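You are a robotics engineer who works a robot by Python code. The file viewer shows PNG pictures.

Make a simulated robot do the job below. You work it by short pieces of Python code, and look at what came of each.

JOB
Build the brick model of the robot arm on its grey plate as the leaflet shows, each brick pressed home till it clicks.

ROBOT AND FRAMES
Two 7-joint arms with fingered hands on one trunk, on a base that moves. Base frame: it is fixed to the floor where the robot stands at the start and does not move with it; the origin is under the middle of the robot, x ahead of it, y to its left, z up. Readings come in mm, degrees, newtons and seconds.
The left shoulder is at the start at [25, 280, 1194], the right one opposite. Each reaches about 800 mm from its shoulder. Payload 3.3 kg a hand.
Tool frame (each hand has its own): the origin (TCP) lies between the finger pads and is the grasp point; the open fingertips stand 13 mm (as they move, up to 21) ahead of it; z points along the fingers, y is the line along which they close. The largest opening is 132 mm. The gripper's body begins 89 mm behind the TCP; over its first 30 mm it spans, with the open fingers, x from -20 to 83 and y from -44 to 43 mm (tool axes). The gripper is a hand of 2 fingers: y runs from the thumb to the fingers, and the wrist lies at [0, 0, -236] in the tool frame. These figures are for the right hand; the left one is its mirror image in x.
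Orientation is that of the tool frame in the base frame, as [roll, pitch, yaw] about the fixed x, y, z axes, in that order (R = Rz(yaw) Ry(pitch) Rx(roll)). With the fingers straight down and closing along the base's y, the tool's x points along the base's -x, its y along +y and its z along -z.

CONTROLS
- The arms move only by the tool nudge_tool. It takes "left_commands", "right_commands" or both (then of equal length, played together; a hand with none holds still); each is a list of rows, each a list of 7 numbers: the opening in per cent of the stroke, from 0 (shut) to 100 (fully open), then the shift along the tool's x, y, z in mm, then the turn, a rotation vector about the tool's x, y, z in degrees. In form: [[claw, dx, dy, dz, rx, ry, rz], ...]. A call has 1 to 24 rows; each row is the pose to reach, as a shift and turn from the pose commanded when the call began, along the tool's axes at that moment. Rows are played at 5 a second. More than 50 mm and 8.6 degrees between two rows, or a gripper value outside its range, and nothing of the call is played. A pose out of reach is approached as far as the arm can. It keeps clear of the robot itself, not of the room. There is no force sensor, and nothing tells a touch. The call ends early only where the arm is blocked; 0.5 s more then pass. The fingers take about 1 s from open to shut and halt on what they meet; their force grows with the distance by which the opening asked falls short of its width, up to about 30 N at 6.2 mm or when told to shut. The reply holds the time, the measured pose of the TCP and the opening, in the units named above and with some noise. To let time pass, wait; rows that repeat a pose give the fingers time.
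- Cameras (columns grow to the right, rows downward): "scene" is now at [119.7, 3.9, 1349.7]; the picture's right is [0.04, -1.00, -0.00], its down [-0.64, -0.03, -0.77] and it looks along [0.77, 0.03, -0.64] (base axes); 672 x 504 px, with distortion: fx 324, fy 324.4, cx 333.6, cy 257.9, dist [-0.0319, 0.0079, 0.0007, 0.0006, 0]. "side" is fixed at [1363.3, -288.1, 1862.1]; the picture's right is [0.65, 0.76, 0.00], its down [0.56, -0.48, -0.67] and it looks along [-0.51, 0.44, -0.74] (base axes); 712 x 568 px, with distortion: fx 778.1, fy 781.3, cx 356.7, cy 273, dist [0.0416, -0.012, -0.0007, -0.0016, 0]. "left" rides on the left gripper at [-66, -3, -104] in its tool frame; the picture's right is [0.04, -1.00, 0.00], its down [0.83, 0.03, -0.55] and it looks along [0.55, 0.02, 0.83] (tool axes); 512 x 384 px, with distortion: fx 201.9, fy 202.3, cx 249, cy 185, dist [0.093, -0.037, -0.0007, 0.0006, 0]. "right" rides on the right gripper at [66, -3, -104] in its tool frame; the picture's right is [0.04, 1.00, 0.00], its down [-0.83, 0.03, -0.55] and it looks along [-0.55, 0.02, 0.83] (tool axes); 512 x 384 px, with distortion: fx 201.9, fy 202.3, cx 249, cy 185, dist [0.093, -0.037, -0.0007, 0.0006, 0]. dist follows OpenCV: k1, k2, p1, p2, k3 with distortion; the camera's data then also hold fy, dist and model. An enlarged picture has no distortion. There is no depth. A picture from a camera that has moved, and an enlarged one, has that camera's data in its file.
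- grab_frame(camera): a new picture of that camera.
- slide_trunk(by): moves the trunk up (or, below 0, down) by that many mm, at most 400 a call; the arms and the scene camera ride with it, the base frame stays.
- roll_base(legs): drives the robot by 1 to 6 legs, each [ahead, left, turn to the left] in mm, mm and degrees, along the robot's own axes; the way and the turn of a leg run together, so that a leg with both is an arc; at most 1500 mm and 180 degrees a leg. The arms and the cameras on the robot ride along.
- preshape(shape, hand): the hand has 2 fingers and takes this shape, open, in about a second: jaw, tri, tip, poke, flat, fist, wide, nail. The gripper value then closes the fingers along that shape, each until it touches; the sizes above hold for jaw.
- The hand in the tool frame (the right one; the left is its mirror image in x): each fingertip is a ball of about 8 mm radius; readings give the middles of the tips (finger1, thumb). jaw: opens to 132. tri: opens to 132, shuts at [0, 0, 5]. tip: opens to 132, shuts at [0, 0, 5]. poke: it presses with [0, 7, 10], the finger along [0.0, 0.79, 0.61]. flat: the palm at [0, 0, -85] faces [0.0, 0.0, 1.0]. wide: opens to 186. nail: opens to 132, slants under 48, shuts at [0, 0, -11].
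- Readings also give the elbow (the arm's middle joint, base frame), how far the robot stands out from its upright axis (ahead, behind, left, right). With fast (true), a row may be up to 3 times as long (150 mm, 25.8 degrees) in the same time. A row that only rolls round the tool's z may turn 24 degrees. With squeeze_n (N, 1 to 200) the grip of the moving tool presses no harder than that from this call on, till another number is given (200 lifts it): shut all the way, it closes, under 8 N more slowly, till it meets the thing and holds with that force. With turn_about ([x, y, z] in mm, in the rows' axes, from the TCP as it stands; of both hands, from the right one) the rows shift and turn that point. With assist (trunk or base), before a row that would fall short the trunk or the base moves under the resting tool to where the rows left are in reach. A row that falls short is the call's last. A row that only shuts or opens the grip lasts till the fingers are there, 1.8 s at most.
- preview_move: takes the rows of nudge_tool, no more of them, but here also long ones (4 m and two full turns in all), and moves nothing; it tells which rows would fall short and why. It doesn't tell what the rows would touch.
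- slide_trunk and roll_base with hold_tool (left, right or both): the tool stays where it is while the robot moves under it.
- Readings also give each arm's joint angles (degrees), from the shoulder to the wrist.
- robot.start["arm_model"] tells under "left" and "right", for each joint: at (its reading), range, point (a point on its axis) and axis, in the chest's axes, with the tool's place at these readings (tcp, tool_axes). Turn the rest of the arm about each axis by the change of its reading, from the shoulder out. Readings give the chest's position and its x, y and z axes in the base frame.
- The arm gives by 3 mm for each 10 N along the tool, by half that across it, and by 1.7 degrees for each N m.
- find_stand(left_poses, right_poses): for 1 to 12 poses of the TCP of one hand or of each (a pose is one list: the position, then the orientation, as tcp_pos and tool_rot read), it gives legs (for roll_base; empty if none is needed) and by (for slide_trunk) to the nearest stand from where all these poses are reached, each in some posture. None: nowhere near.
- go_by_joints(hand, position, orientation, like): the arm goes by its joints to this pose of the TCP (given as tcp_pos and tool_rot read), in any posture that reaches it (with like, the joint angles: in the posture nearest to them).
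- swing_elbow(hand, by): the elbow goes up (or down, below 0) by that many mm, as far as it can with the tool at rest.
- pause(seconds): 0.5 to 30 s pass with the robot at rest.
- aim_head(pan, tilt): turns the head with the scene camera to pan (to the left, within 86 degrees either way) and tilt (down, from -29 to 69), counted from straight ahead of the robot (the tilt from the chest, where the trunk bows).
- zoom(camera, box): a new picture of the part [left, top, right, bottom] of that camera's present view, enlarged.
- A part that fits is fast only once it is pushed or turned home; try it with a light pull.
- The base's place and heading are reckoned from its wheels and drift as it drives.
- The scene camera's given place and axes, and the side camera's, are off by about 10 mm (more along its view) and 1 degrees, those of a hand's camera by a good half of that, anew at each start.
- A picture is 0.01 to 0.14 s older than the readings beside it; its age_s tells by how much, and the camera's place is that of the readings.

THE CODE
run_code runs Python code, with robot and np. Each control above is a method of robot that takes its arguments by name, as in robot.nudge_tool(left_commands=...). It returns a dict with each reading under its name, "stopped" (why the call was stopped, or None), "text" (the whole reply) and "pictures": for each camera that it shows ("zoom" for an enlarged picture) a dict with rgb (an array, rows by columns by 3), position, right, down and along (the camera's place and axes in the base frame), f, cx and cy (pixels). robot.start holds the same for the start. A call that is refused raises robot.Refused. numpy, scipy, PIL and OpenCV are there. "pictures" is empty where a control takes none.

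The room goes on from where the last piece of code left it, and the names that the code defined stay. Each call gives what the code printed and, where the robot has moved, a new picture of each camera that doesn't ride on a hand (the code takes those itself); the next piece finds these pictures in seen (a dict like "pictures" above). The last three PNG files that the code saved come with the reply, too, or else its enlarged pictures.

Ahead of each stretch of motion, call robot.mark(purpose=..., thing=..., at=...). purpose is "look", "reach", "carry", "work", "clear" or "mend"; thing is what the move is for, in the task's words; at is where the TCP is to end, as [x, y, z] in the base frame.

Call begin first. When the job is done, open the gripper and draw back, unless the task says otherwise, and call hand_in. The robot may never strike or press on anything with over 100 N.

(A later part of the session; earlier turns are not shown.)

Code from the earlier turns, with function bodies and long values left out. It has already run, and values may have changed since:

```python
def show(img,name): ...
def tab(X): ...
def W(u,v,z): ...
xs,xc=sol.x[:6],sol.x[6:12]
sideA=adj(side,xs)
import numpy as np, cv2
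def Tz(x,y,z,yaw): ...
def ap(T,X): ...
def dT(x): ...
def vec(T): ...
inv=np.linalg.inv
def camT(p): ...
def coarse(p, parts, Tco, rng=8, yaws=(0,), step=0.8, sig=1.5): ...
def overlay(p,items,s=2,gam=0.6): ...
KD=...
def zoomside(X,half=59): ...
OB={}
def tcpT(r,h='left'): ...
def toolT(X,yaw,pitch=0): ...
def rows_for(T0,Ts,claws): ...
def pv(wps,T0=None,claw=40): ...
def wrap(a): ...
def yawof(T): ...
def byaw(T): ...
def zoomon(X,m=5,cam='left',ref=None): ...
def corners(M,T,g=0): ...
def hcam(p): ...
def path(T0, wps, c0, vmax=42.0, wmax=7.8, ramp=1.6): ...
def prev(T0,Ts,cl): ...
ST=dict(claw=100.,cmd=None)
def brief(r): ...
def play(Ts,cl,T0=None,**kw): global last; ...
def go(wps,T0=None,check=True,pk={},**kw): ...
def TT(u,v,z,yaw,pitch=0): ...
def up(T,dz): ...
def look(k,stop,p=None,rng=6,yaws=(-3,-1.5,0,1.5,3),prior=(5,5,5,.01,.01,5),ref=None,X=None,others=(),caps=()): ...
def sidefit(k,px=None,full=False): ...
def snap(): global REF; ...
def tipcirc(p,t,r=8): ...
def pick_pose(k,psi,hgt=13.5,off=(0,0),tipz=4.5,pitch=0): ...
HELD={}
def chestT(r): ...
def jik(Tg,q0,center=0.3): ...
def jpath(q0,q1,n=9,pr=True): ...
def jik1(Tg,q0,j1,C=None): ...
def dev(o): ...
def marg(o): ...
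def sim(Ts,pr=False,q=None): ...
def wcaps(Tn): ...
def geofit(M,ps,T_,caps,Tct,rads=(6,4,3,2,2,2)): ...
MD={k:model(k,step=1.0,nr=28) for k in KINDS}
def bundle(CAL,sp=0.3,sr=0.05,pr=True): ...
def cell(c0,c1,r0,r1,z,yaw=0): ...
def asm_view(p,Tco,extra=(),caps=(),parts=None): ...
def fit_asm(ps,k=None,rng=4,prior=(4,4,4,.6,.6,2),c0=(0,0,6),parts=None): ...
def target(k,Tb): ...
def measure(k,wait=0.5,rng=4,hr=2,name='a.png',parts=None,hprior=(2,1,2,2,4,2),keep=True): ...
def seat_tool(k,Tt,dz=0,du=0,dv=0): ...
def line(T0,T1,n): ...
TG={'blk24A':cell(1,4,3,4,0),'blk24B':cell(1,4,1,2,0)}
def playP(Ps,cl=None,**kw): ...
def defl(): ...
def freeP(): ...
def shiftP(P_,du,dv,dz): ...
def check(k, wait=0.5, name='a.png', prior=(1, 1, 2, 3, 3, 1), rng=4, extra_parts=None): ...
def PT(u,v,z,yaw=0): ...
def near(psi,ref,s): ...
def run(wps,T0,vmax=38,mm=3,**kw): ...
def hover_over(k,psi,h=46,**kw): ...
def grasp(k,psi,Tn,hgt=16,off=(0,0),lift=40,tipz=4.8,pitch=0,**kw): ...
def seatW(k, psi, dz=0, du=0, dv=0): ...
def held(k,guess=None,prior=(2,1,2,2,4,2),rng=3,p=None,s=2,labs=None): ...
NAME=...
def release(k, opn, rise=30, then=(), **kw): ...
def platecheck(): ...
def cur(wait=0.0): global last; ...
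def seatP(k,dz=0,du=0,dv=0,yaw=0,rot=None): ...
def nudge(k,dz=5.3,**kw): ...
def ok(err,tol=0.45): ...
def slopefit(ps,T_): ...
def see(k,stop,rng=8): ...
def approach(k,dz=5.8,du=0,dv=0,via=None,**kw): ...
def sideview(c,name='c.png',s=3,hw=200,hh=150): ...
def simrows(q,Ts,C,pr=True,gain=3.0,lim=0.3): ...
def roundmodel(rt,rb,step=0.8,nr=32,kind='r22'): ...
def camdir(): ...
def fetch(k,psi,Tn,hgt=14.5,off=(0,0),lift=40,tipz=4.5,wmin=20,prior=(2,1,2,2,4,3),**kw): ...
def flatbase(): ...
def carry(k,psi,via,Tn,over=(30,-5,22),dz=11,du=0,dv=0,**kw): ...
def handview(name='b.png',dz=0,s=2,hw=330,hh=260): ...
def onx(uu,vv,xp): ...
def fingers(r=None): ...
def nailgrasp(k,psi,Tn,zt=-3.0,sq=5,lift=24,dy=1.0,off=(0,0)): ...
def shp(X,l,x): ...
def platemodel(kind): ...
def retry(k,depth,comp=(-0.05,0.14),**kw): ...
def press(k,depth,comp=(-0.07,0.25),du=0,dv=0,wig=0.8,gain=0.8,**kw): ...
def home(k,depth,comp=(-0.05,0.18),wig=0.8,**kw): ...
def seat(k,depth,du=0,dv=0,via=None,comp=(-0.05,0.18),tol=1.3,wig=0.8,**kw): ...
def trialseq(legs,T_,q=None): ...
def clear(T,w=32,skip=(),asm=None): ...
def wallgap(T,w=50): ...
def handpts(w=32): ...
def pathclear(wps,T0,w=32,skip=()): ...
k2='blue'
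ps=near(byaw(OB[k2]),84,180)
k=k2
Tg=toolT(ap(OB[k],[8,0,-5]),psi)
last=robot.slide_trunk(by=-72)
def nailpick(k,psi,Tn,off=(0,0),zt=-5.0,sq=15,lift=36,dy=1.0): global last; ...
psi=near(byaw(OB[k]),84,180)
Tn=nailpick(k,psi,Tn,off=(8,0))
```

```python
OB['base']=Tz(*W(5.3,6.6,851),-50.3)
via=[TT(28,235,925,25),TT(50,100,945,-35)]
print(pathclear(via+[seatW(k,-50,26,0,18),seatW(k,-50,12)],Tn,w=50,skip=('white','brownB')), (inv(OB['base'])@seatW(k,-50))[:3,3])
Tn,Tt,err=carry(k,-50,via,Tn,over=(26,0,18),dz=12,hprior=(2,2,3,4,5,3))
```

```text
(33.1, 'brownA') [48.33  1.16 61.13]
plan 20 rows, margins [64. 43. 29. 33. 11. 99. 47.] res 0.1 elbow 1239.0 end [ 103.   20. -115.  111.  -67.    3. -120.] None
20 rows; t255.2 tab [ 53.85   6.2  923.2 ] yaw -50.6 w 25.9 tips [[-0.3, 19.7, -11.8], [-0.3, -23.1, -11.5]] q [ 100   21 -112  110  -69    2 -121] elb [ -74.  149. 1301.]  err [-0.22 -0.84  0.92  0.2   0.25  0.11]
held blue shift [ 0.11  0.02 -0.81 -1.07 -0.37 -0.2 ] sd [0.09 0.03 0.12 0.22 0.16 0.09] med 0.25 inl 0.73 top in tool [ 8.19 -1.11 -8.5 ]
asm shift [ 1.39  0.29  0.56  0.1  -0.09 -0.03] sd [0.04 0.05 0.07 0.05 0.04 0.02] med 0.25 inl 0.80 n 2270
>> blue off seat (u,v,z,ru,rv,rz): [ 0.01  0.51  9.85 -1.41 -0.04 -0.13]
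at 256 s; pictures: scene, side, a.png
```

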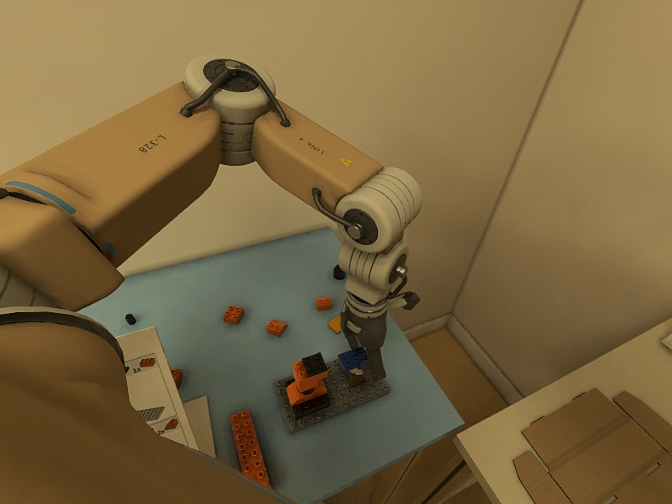

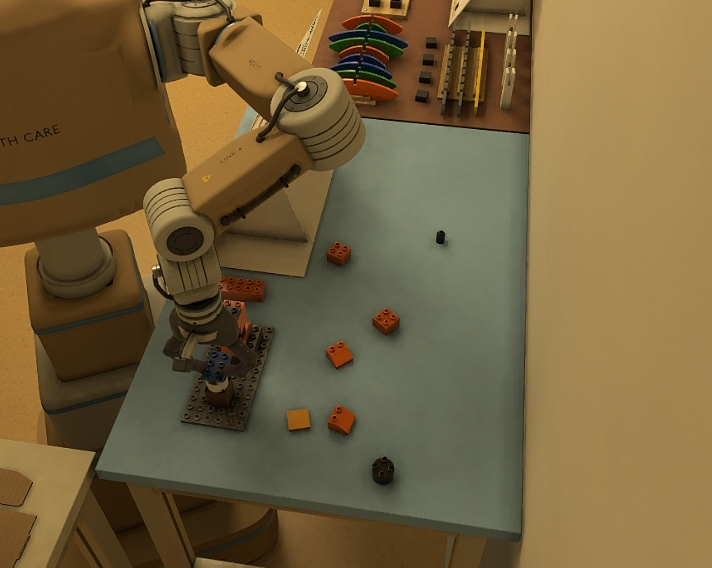

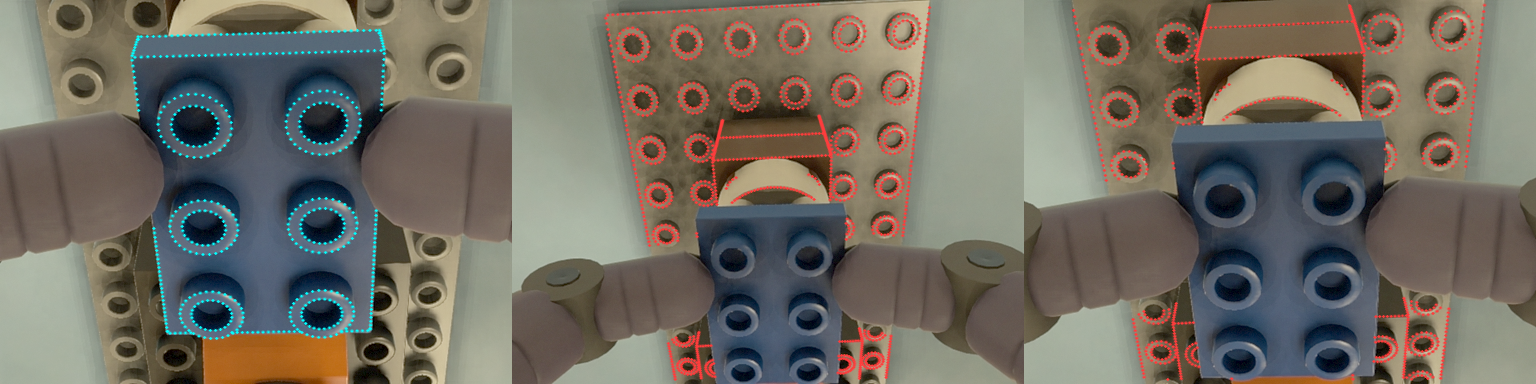

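```python
err=seat(k,7.0,comp=(-0.08,0.12),hprior=(2,2,3,4,5,3))
sideview(TG[k][:3,3])
```

```text
2 rows; t256.4 tab [ 54.09   6.78 919.8 ] yaw -50.4 w 25.9 tips [[-0.3, 19.7, -11.8], [-0.3, -23.1, -11.5]] q [ 100   19 -113  110  -70    1 -120] elb [ -65.  142. 1302.]  err [ 0.72 -0.66 -0.53 -0.28  0.12 -0.05]
held blue shift [ 0.07  0.01  0.08  0.07 -0.11 -0.03] sd [0.09 0.03 0.12 0.22 0.16 0.09] med 0.25 inl 0.75 top in tool [ 8.13 -1.1  -8.58]
asm shift [-0.39  0.86 -1.65  0.13  0.05 -0.03] sd [0.04 0.06 0.07 0.06 0.04 0.02] med 0.28 inl 0.79 n 2345
>> blue off seat (u,v,z,ru,rv,rz): [ 0.89  0.32  6.62 -0.01 -0.17 -0.15]
   tool minus command (u,v,z): [0.86 0.32 0.74] rot [ 0.17 -0.02  0.01] plate [  6.37   8.04 849.88] -50.36
9 rows; t259.0 tab [ 52.41   6.51 909.8 ] yaw -50.5 w 28.2 tips [[0.5, 20.7, -12.8], [0.0, -21.2, -12.8]] q [  99   19 -114  109  -69    0 -121] elb [ -64.  141. 1293.]  err [ 1.65 -2.5  -5.12 -0.08 -0.12  0.03]
held blue shift [-0.19 -0.16  1.36  0.04  0.45  0.14] sd [0.09 0.03 0.11 0.21 0.16 0.09] med 0.23 inl 0.75 top in tool [ 8.33 -1.23 -9.95]
asm shift [-1.08 -0.89  0.27 -0.09  0.16 -0.07] sd [0.04 0.06 0.07 0.06 0.05 0.02] med 0.28 inl 0.80 n 2352
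>> blue off seat (u,v,z,ru,rv,rz): [-0.1   0.09 -0.12  0.02  0.03  0.01]
   tool minus command (u,v,z): [ 0.5  -0.53  5.56] rot [-0.01 -0.25  0.02] plate [  5.1    7.12 850.26] -50.43
at 259 s; pictures: scene, side, b.png, a.png, c.png
```

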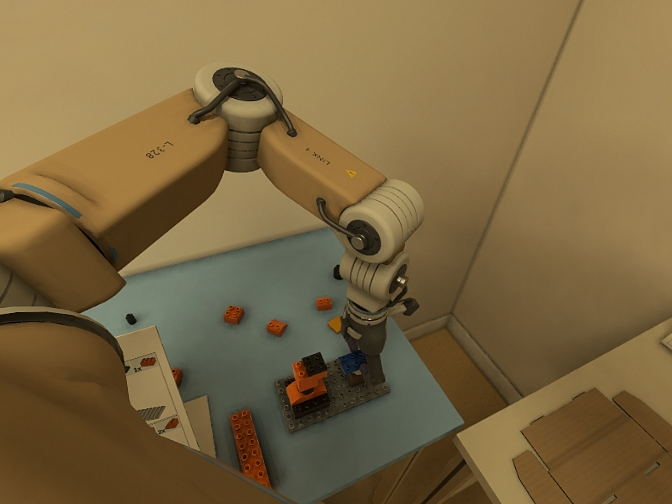

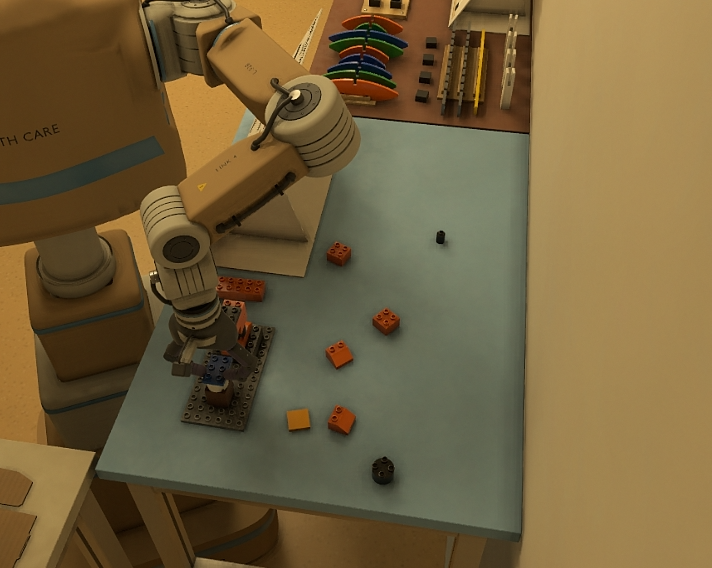

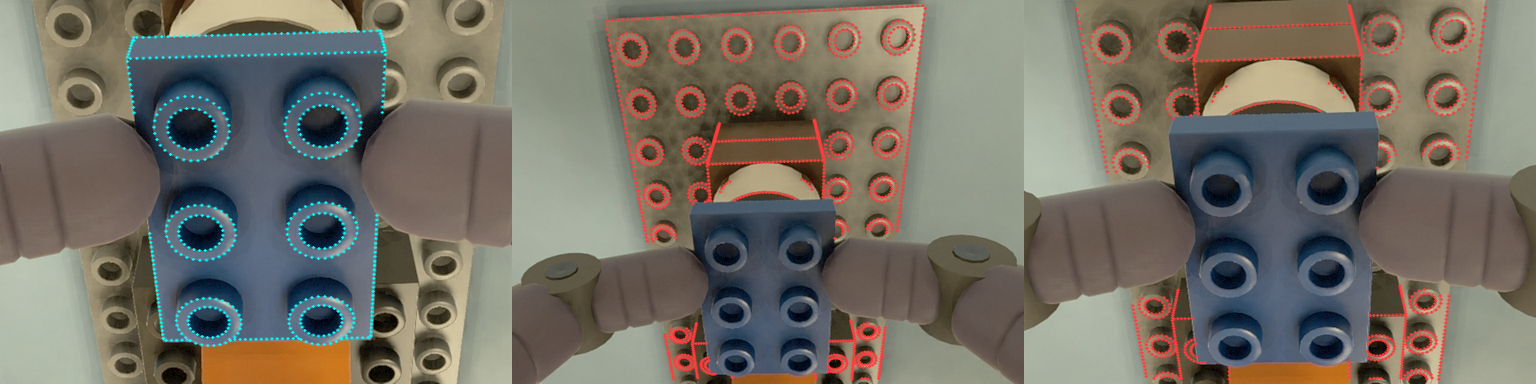

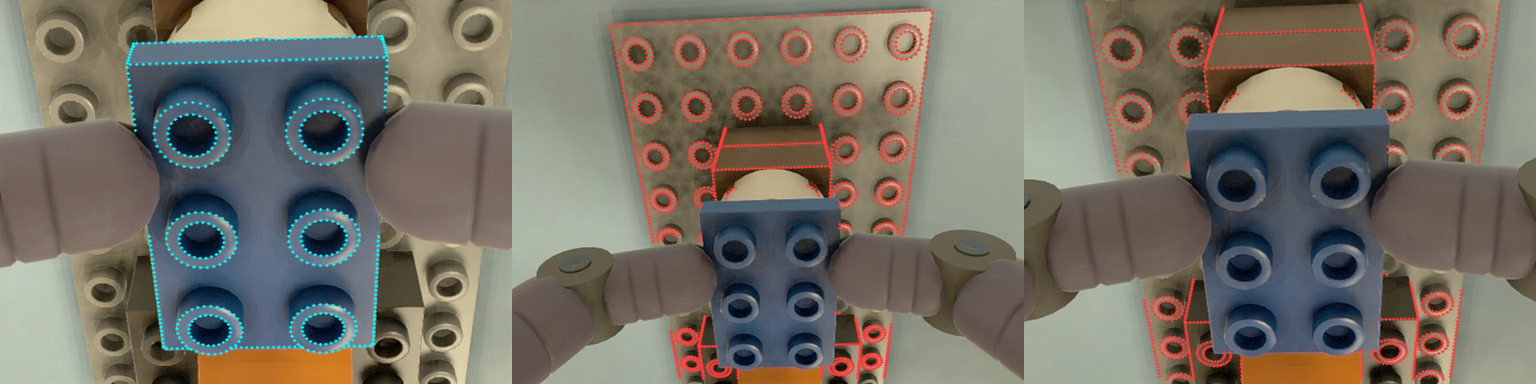

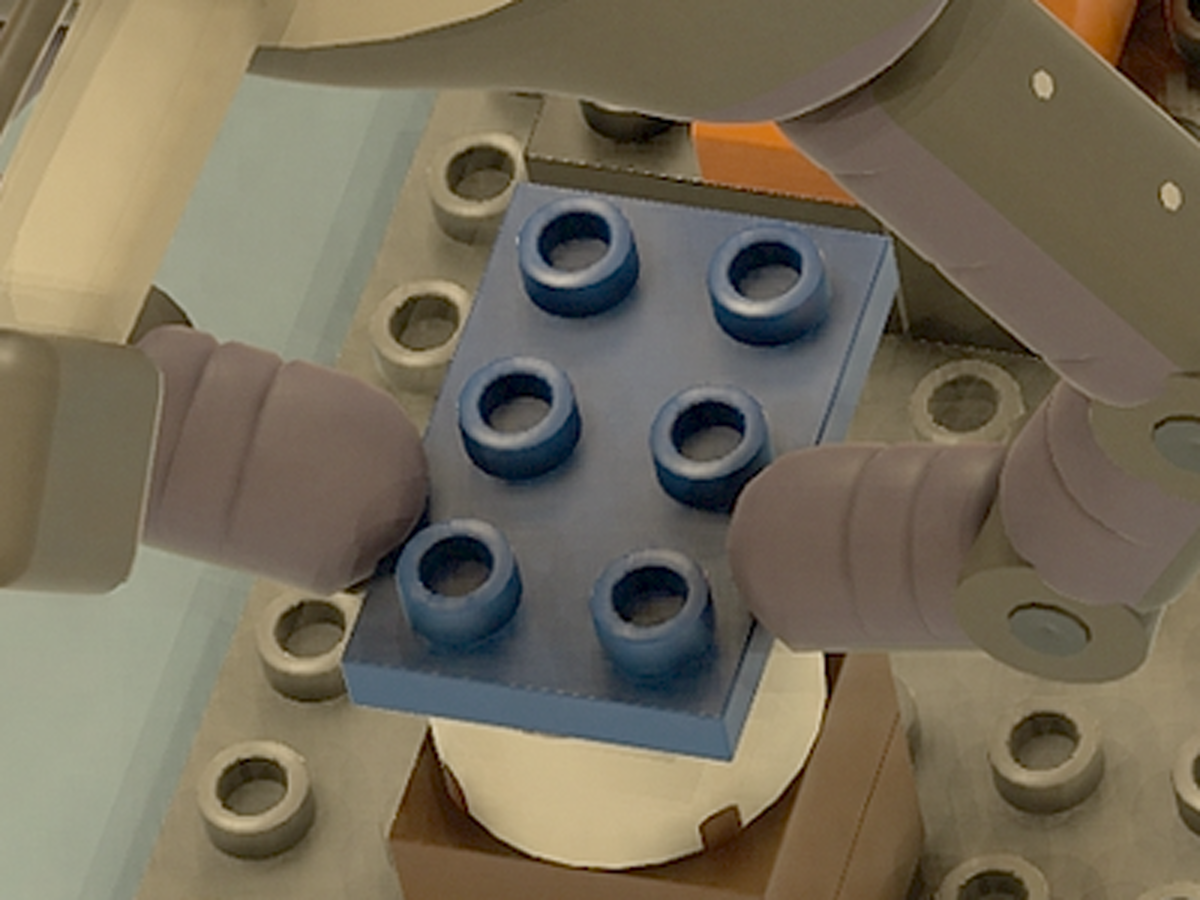

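```python
Tn=snap(); k2='roundB'; ps=near(byaw(OB[k2]),-5,90)
for pt in(0,8,15):
    Tg=pick_pose(k2,ps,14.5,(0,0),4.5,pt); HELD[k2]=inv(Tg)@OB[k2]; print(pt,ps,clear(seatW(k2,-50),45,skip=('white','brownB','brownA')))
    trialseq([[up(Tn,30),TT(70,60,950,-42),TT(115,200,930,-15,0.7*pt),up(Tg,46)],[Tg],[up(Tg,40),TT(85,130,955,-35,pt),seatW(k2,-50,30,3,22),seatW(k2,-50)]],Tn)
```

```text
0 -5.534098150269671 [(56.2, 'or23'), (58.2, 'blkpl'), (65.8, 'slopeA')]
   [  92.   10. -147.   26.  -56.   50. -133.] (array([65., 32.,  0., 22., 13., 65., 34.]), np.float64(10.4), np.float64(1217.0)) 10
   [  78.    4. -147.    2.  -59.   57. -141.] (array([76., 27.,  0.,  0., 25., 58., 31.]), np.float64(15.0), np.float64(1176.0)) 3
   [ 105.   21. -114.  111.  -68.    5. -120.] (array([61., 29.,  0.,  8., 14., 61., 31.]), np.float64(14.4), np.float64(1221.0)) 11
8 -5.534098150269671 [(55.6, 'or23'), (55.8, 'blkpl'), (65.7, 'slopeA')]
   [  95.   23. -124.   48.  -62.   18. -134.] (array([65., 43., 23., 34., 13., 97., 38.]), np.float64(0.0), np.float64(1269.0)) 10
   [  88.   21. -124.   41.  -58.   18. -135.] (array([76., 44., 23., 39., 23., 97., 37.]), np.float64(0.0), np.float64(1235.0)) 3
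   [ 102.   26. -111.  121.  -67.   -6. -117.] (array([63., 45., 24., 23., 15., 98., 36.]), np.float64(0.0), np.float64(1243.0)) 11
15 -5.534098150269671 [(53.5, 'or23'), (53.7, 'blkpl'), (65.6, 'slopeA')]
   [  97.   31. -120.   66.  -58.    4. -127.] (array([ 65.,  43.,  27.,  34.,  13., 106.,  45.]), np.float64(0.0), np.float64(1276.0)) 10
   [  90.   29. -120.   60.  -53.    2. -128.] (array([ 75.,  52.,  27.,  58.,  27., 112.,  44.]), np.float64(0.0), np.float64(1245.0)) 3
   [ 103.   30. -113.  128.  -64.  -16. -114.] (array([62., 53., 27., 16., 19., 99., 44.]), np.float64(0.0), np.float64(1252.0)) 11
at 259 s; pictures: none, as the robot has not moved
```

```python
r=release(k,33,rise=28,then=[(TT(62,35,952,-46),36)],squeeze_n=200)
k=k2; psi=ps; pt=9
robot.mark(purpose="reach",thing=NAME[KD[k]],at=[float(x) for x in pick_pose(k,psi,14.5,pitch=pt)[:3,3]])
last=robot.preshape(shape='jaw',hand='left'); ST['claw']=100
r=run([(TT(112,190,935,-17,0.7*pt),38),(hover_over(k,psi,46,hgt=14.5,pitch=pt),38)],ST['cmd'])
Tn=see(k,'roundB_hover'); print(last['left_grip_width'])
```

```text
release plan [ 64.  42.  33.  33.  14. 107.  49.] None
7 rows; t261.4 tab [ 61.96  34.27 953.5 ] yaw -46.0 w 48.2 tips [[0.2, 30.4, -10.5], [0.0, -31.8, -12.9]] q [ 104   25 -111  109  -72    6 -122] elb [ -89.  156. 1316.]  err [ 0.09 -0.72 -1.5   0.2  -0.4   0.  ]
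plan 9 rows, margins [ 65.  48.  25.  37.  13. 100.  40.] res 0.1 elbow 1271.0 end [  96.   25. -122.   52.  -62.   15. -132.] None
9 rows; t264.8 tab [134.28 265.5  914.4 ] yaw -5.5 w 48.5 tips [[0.7, 32.4, 5.1], [0.2, -34.4, 5.8]] q [  95   27 -120   54  -63   13 -133] elb [ -94.  168. 1276.]  err [ 1.96  0.18 -0.77  0.29 -0.1  -0.03]
pose err [ 0.72  0.74 -2.06  0.33 -0.11 -0.07]
roundB at [135.03 263.89 850.45] yaw 84.35 moved [-3.47 -1.17  1.45] med 0.35 inl 0.60
48.6
at 265 s; pictures: scene, side, c.png
```

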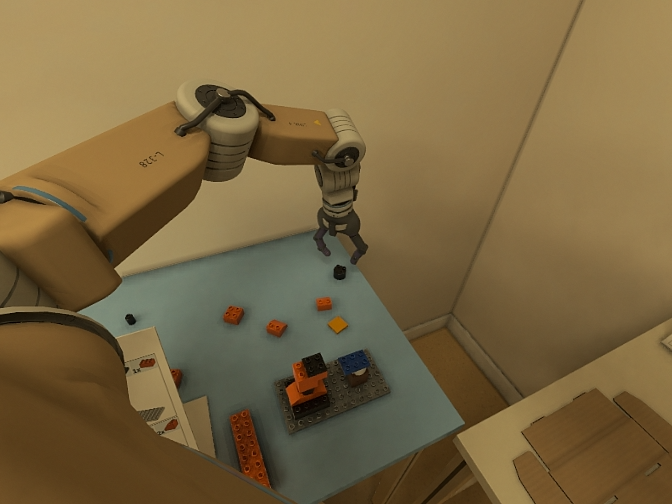

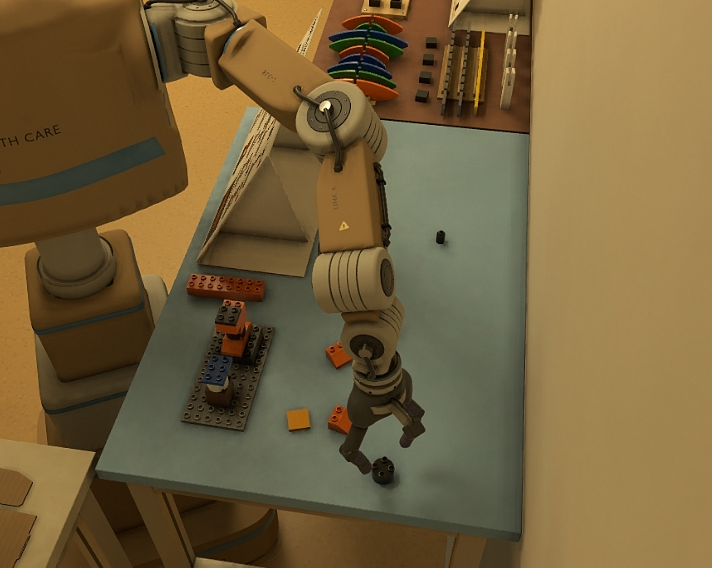

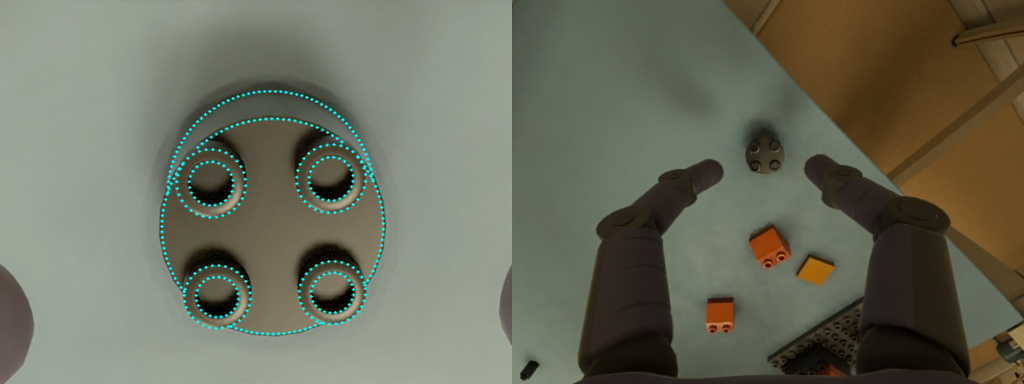

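```python
psi=near(byaw(OB[k]),-5,90)
Tn=fetch(k,psi,Tn,hgt=14.5,lift=40,pitch=pt)
OB['base']=Tz(*W(5.3,6.8,851),-50.35)
via=[TT(90,140,958,-32,pt)]
print(pathclear(via+[seatW(k,-50,28,3,20),seatW(k,-50,12)],Tn,w=32))
Tn,Tt,err=carry(k,-50,via,Tn,over=(28,3,20),dz=12)
```

```text
grasp plan [ 75.  47.  27.  47.  20. 102.  38.] None
10 rows; t269.5 tab [135.8  261.43 909.2 ] yaw -5.7 w 25.9 tips [[0.3, 22.2, 5.2], [0.1, -18.4, 5.0]] q [  95   26 -120   54  -63   12 -132] elb [ -92.  168. 1270.]  err [ 0.46 -2.3   0.13 -0.19 -0.1   0.05]
held roundB shift [ 1.04  1.39  2.21  0.65  1.04 -0.39] sd [0.02 0.06 0.16 0.15 0.16 0.14] med 0.38 inl 0.65 top in tool [ 0.29  1.04 -2.54]
(13.0, 'blue')
plan 10 rows, margins [ 63.  49.  28.  20.  15. 104.  39.] res 0.1 elbow 1273.0 end [ 104.   26. -111.  124.  -68.   -7. -113.] None
10 rows; t272.7 tab [ 55.04   3.74 947.6 ] yaw -49.5 w 25.9 tips [[0.3, 22.2, 5.2], [0.1, -18.4, 5.0]] q [ 106   25 -112  124  -67   -7 -112] elb [ -90.  160. 1320.]  err [-0.62 -1.34  2.64 -0.32 -0.24 -0.43]
held roundB shift [ 0.04  0.12 -0.25 -0.3   0.13  0.23] sd [0.02 0.06 0.15 0.14 0.16 0.12] med 0.33 inl 0.75 top in tool [ 0.45  1.08 -2.32]
asm shift [-0.28  0.47 -0.63  0.25  0.15 -0.13] sd [0.03 0.04 0.08 0.04 0.03 0.03] med 0.27 inl 0.79 n 2026
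>> roundB off seat (u,v,z,ru,rv,rz): [ 1.43  1.17 10.01 -0.17 -0.65  0.67]
at 273 s; pictures: scene, side, b.png, a.png
```

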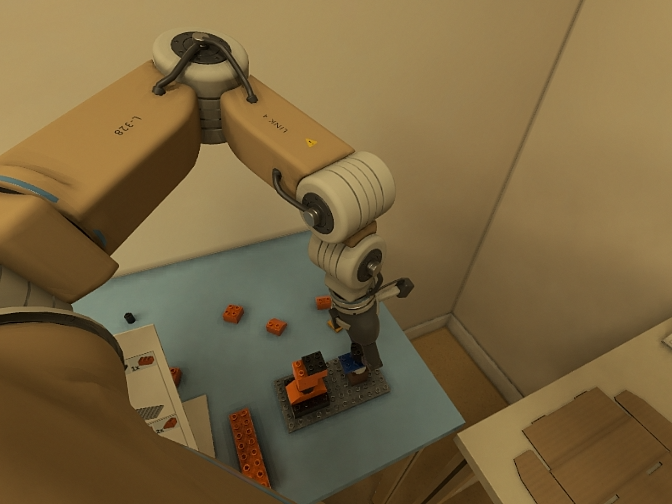

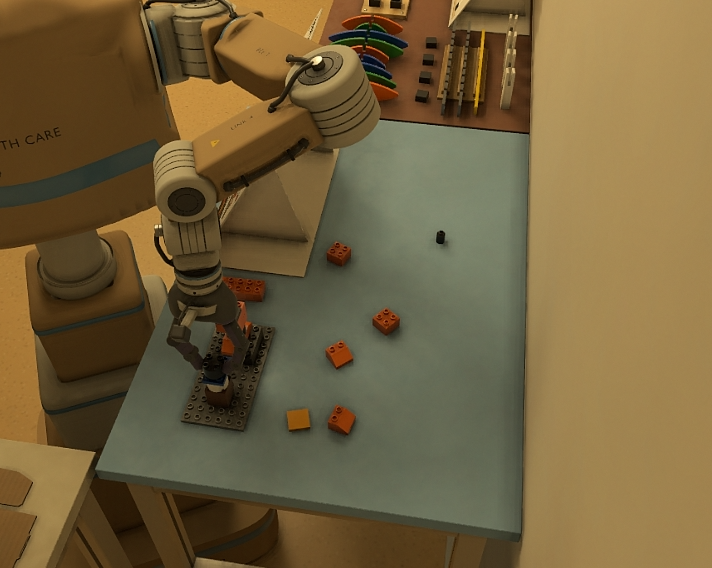

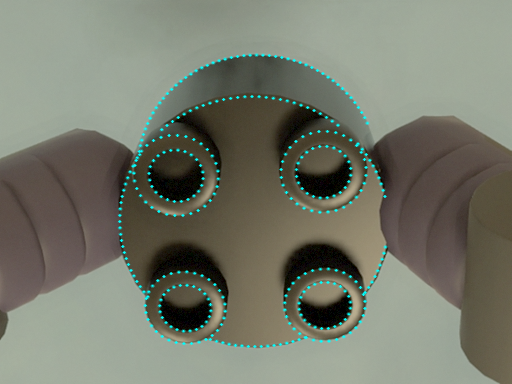

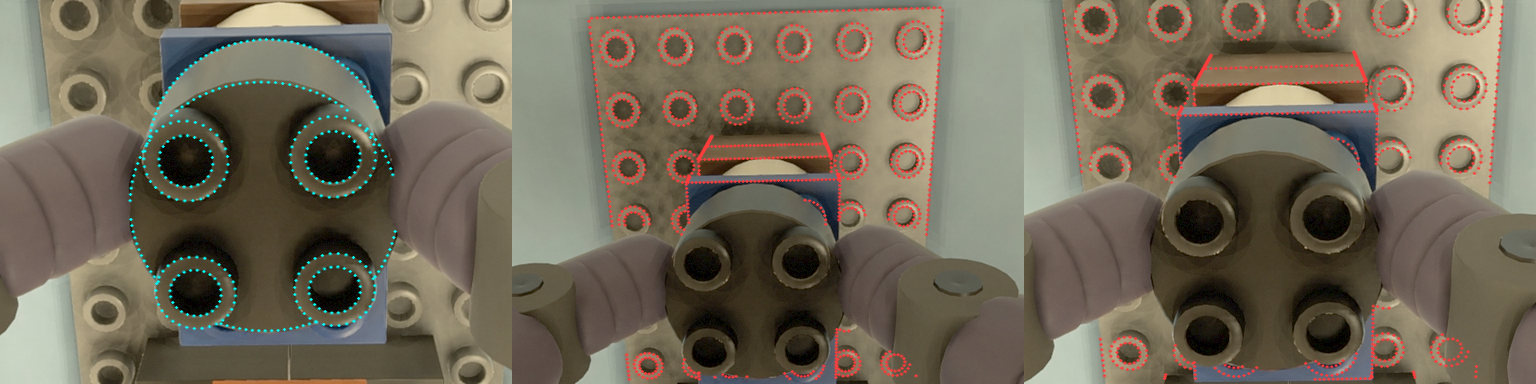

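```python
err=seat(k,8.5,comp=(-0.04,0.10))
sideview(TG[k][:3,3])
```

```text
2 rows; t273.8 tab [ 52.98   2.87 944.9 ] yaw -50.5 w 26.1 tips [[0.3, 22.2, 5.2], [0.1, -18.4, 5.0]] q [ 105   25 -112  124  -67   -8 -113] elb [ -88.  159. 1318.]  err [ 0.11 -2.53 -1.46  0.   -0.45  0.17]
held roundB shift [-0.18 -0.01 -0.05 -0.   -0.26  0.02] sd [0.02 0.06 0.15 0.14 0.17 0.12] med 0.30 inl 0.72 top in tool [ 0.45  0.9  -2.28]
asm shift [-0.72 -0.47  2.01 -0.07 -0.01  0.07] sd [0.03 0.04 0.08 0.04 0.03 0.03] med 0.29 inl 0.82 n 2063
>> roundB off seat (u,v,z,ru,rv,rz): [-0.19 -0.96  5.59  0.02 -0.59 -0.32]
   tool minus command (u,v,z): [ 0.15 -0.84 -0.16] rot [-0.06 -0.34 -0.34] plate [  4.14   7.1  852.49] -50.40
9 rows; t276.6 tab [ 52.82   4.84 935.8 ] yaw -50.3 w 26.4 tips [[-0.4, 21.6, 3.4], [0.1, -18.4, 5.0]] q [ 104   25 -113  123  -66   -9 -114] elb [ -93.  162. 1308.]  err [-1.33 -0.76 -4.36 -0.15 -0.1   0.04]
held roundB shift [-0.22  0.06  1.43  1.24 -0.12  0.01] sd [0.02 0.06 0.14 0.15 0.2  0.12] med 0.32 inl 0.70 top in tool [ 0.28  0.7  -3.7 ]
asm shift [-0.58  1.95 -1.63  0.12  0.33  0.04] sd [0.04 0.03 0.07 0.03 0.04 0.03] med 0.30 inl 0.79 n 2163
>> roundB off seat (u,v,z,ru,rv,rz): [-0.34  0.09 -0.38  0.1   0.53  0.09]
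   tool minus command (u,v,z): [ 0.81 -0.24  6.69] rot [-0.05 -0.13  0.08] plate [  3.18   9.18 851.15] -50.36
at 277 s; pictures: scene, side, b.png, a.png, c.png
```

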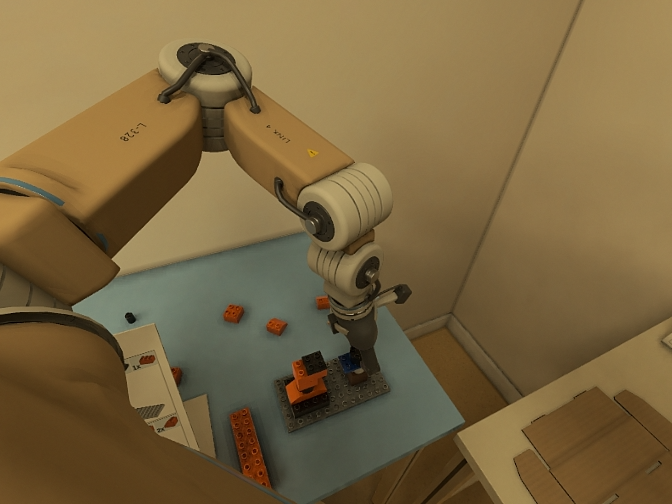

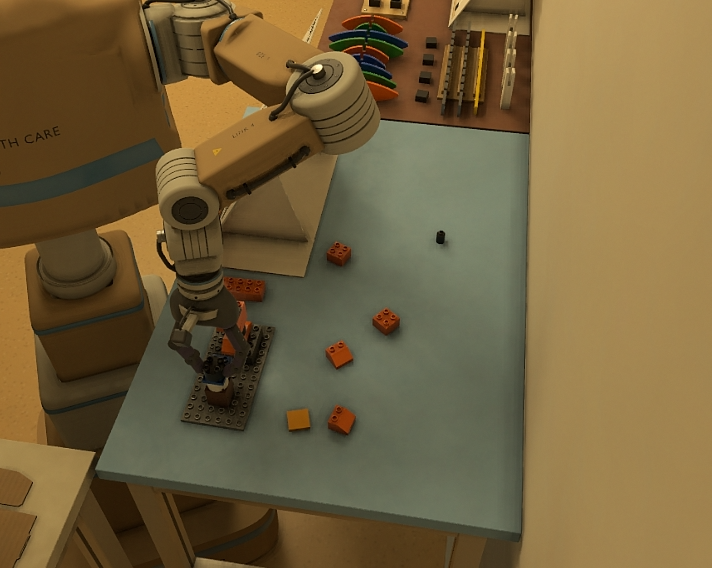

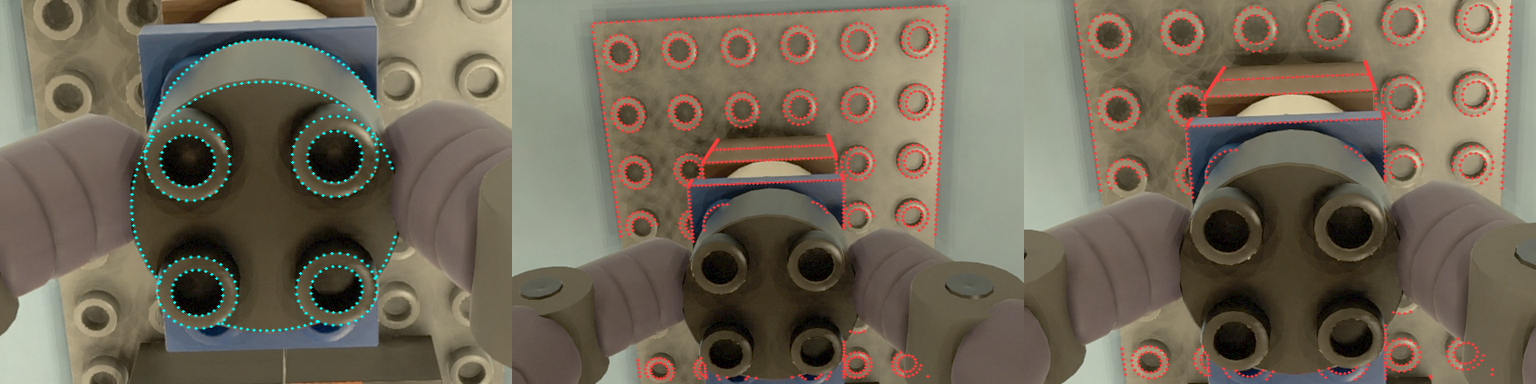

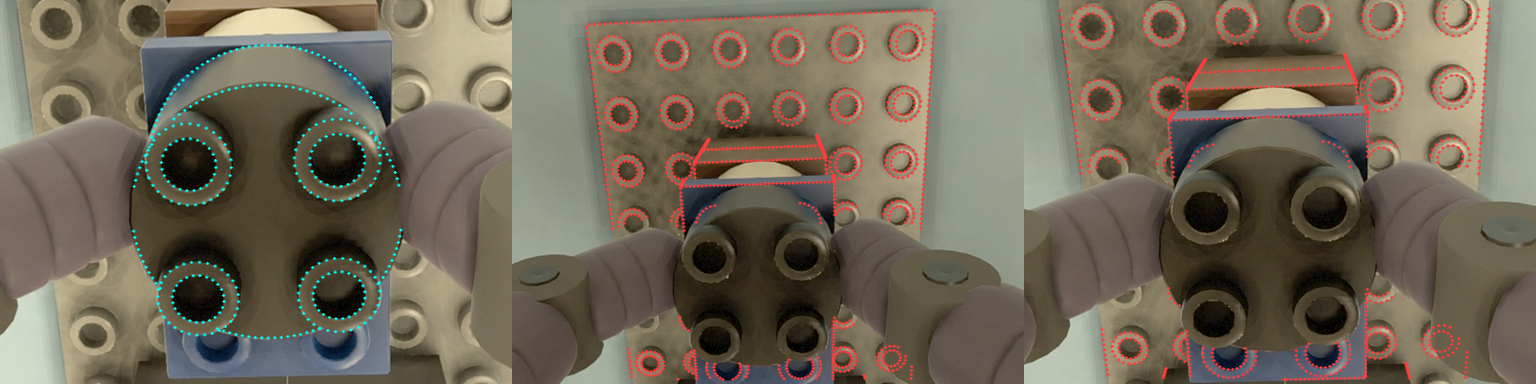

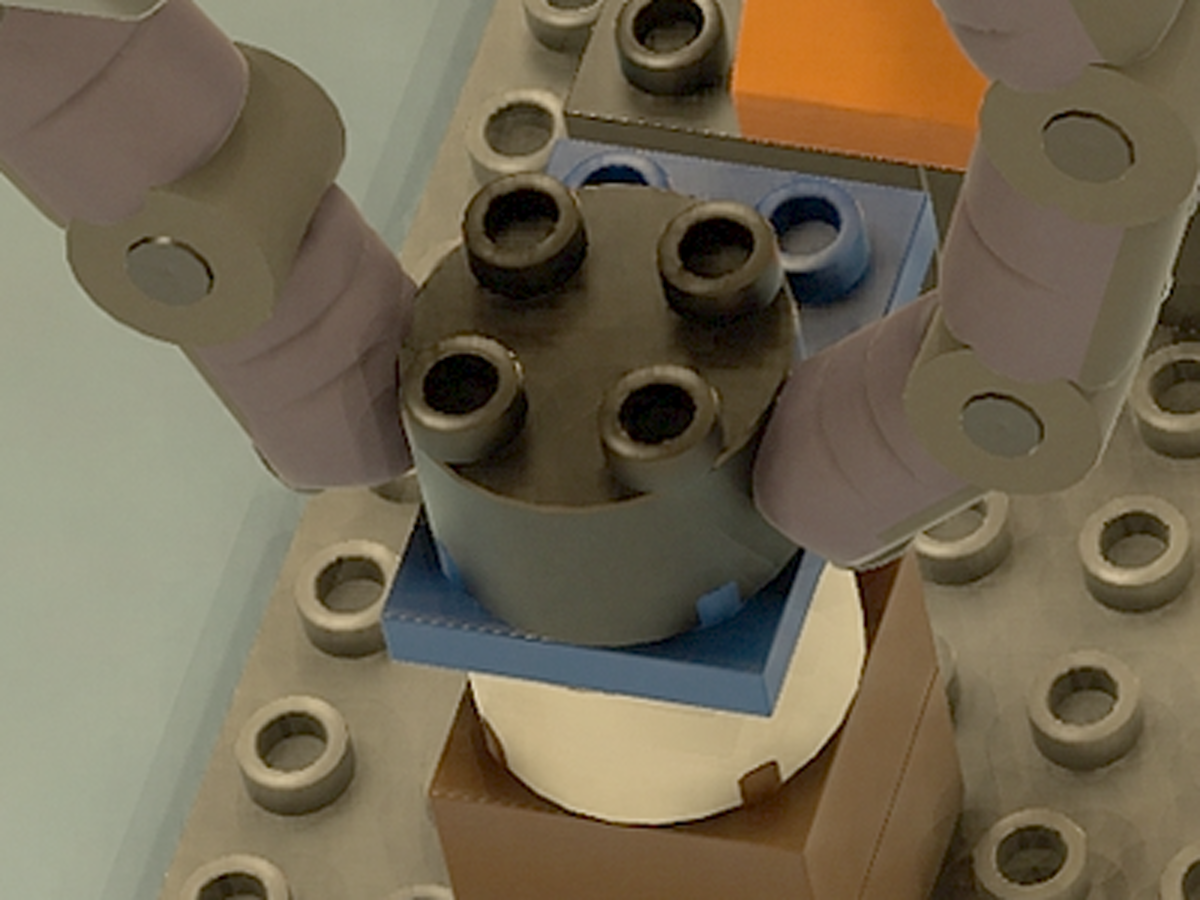

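```python
pS=robot.zoom(camera='side',box=[150,0,400,340])['pictures']['zoom']; Tcw=inv(camT(pS)@dT(xs))
def line(A,B,n=40): return np.array([np.array(W(*A))*(1-t)+np.array(W(*B))*t for t in np.linspace(0,1,n)])
L=np.vstack([line((-211,-120,849),(-211,73,849)),line((-211,-120,849),(-211,35,1110))])
show(overlay(pS,[(ap(Tcw,L),(0,255,255))],s=2),'a.png')
pC=robot.zoom(camera='scene',box=[100,290,340,504])['pictures']['zoom']
show(overlay(pC,[],s=2),'b.png')
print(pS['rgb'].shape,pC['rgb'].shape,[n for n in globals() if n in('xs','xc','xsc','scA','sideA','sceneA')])
```

```text
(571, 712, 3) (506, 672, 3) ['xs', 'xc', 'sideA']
at 277 s; pictures: a.png, b.png
```

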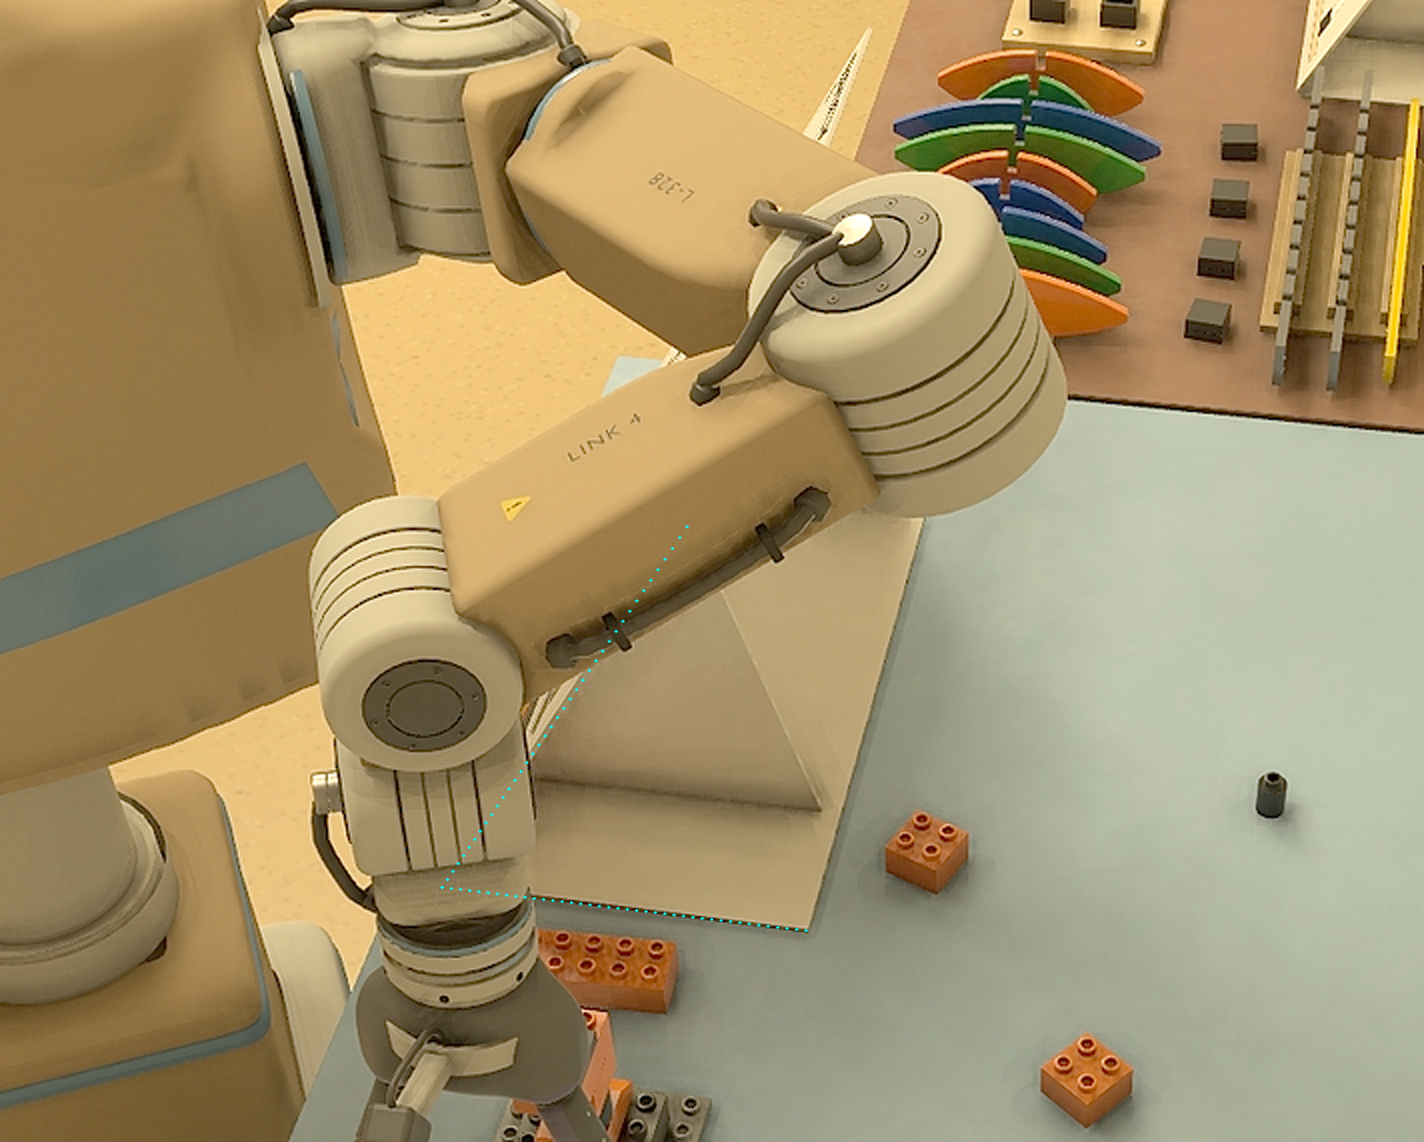

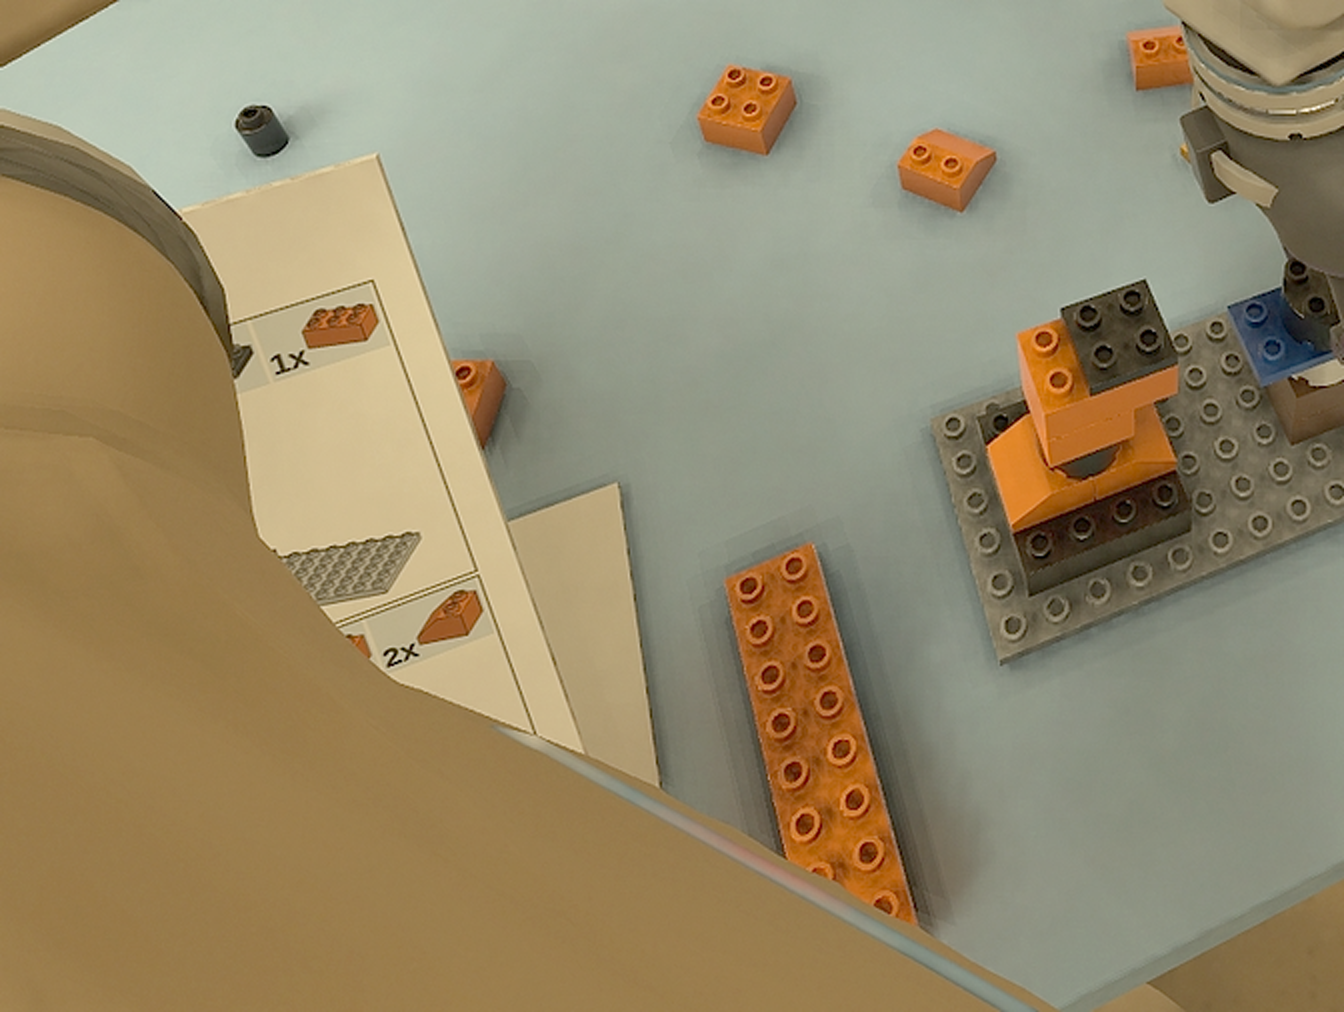

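```python
print(sideA['rgb'].shape, xc, xs)
Tcw=inv(camT(sideA)@dT(xs))
L=np.vstack([line((-211,-105,849),(-211,73,849)),line((-211,-105,849),(-211,35,1110))])
im=overlay(sideA,[(ap(Tcw,L),(0,255,255))],s=4)
im0=overlay(sideA,[],s=4)
show(np.hstack([im[400:1250,700:1400],im0[400:1250,700:1400]]),'a.png')
Tcs=inv(camT(pC)@dT(xc))
show(overlay(pC,[(ap(Tcs,L),(0,255,255)),(ap(Tcs@OB['or28'],MD['b28']['pts']),(0,0,255)),(ap(Tcs@Tz(*W(5,7,851),-50.35),MD['base']['pts'][::3]),(255,0,0))],s=2),'b.png')
```

```text
(568, 712, 3) [  9.11   9.34 -20.06  -0.6    1.01  -1.28] [-5.85  5.84  0.12 -0.31 -0.55 -0.1 ]
at 277 s; pictures: a.png, b.png
```

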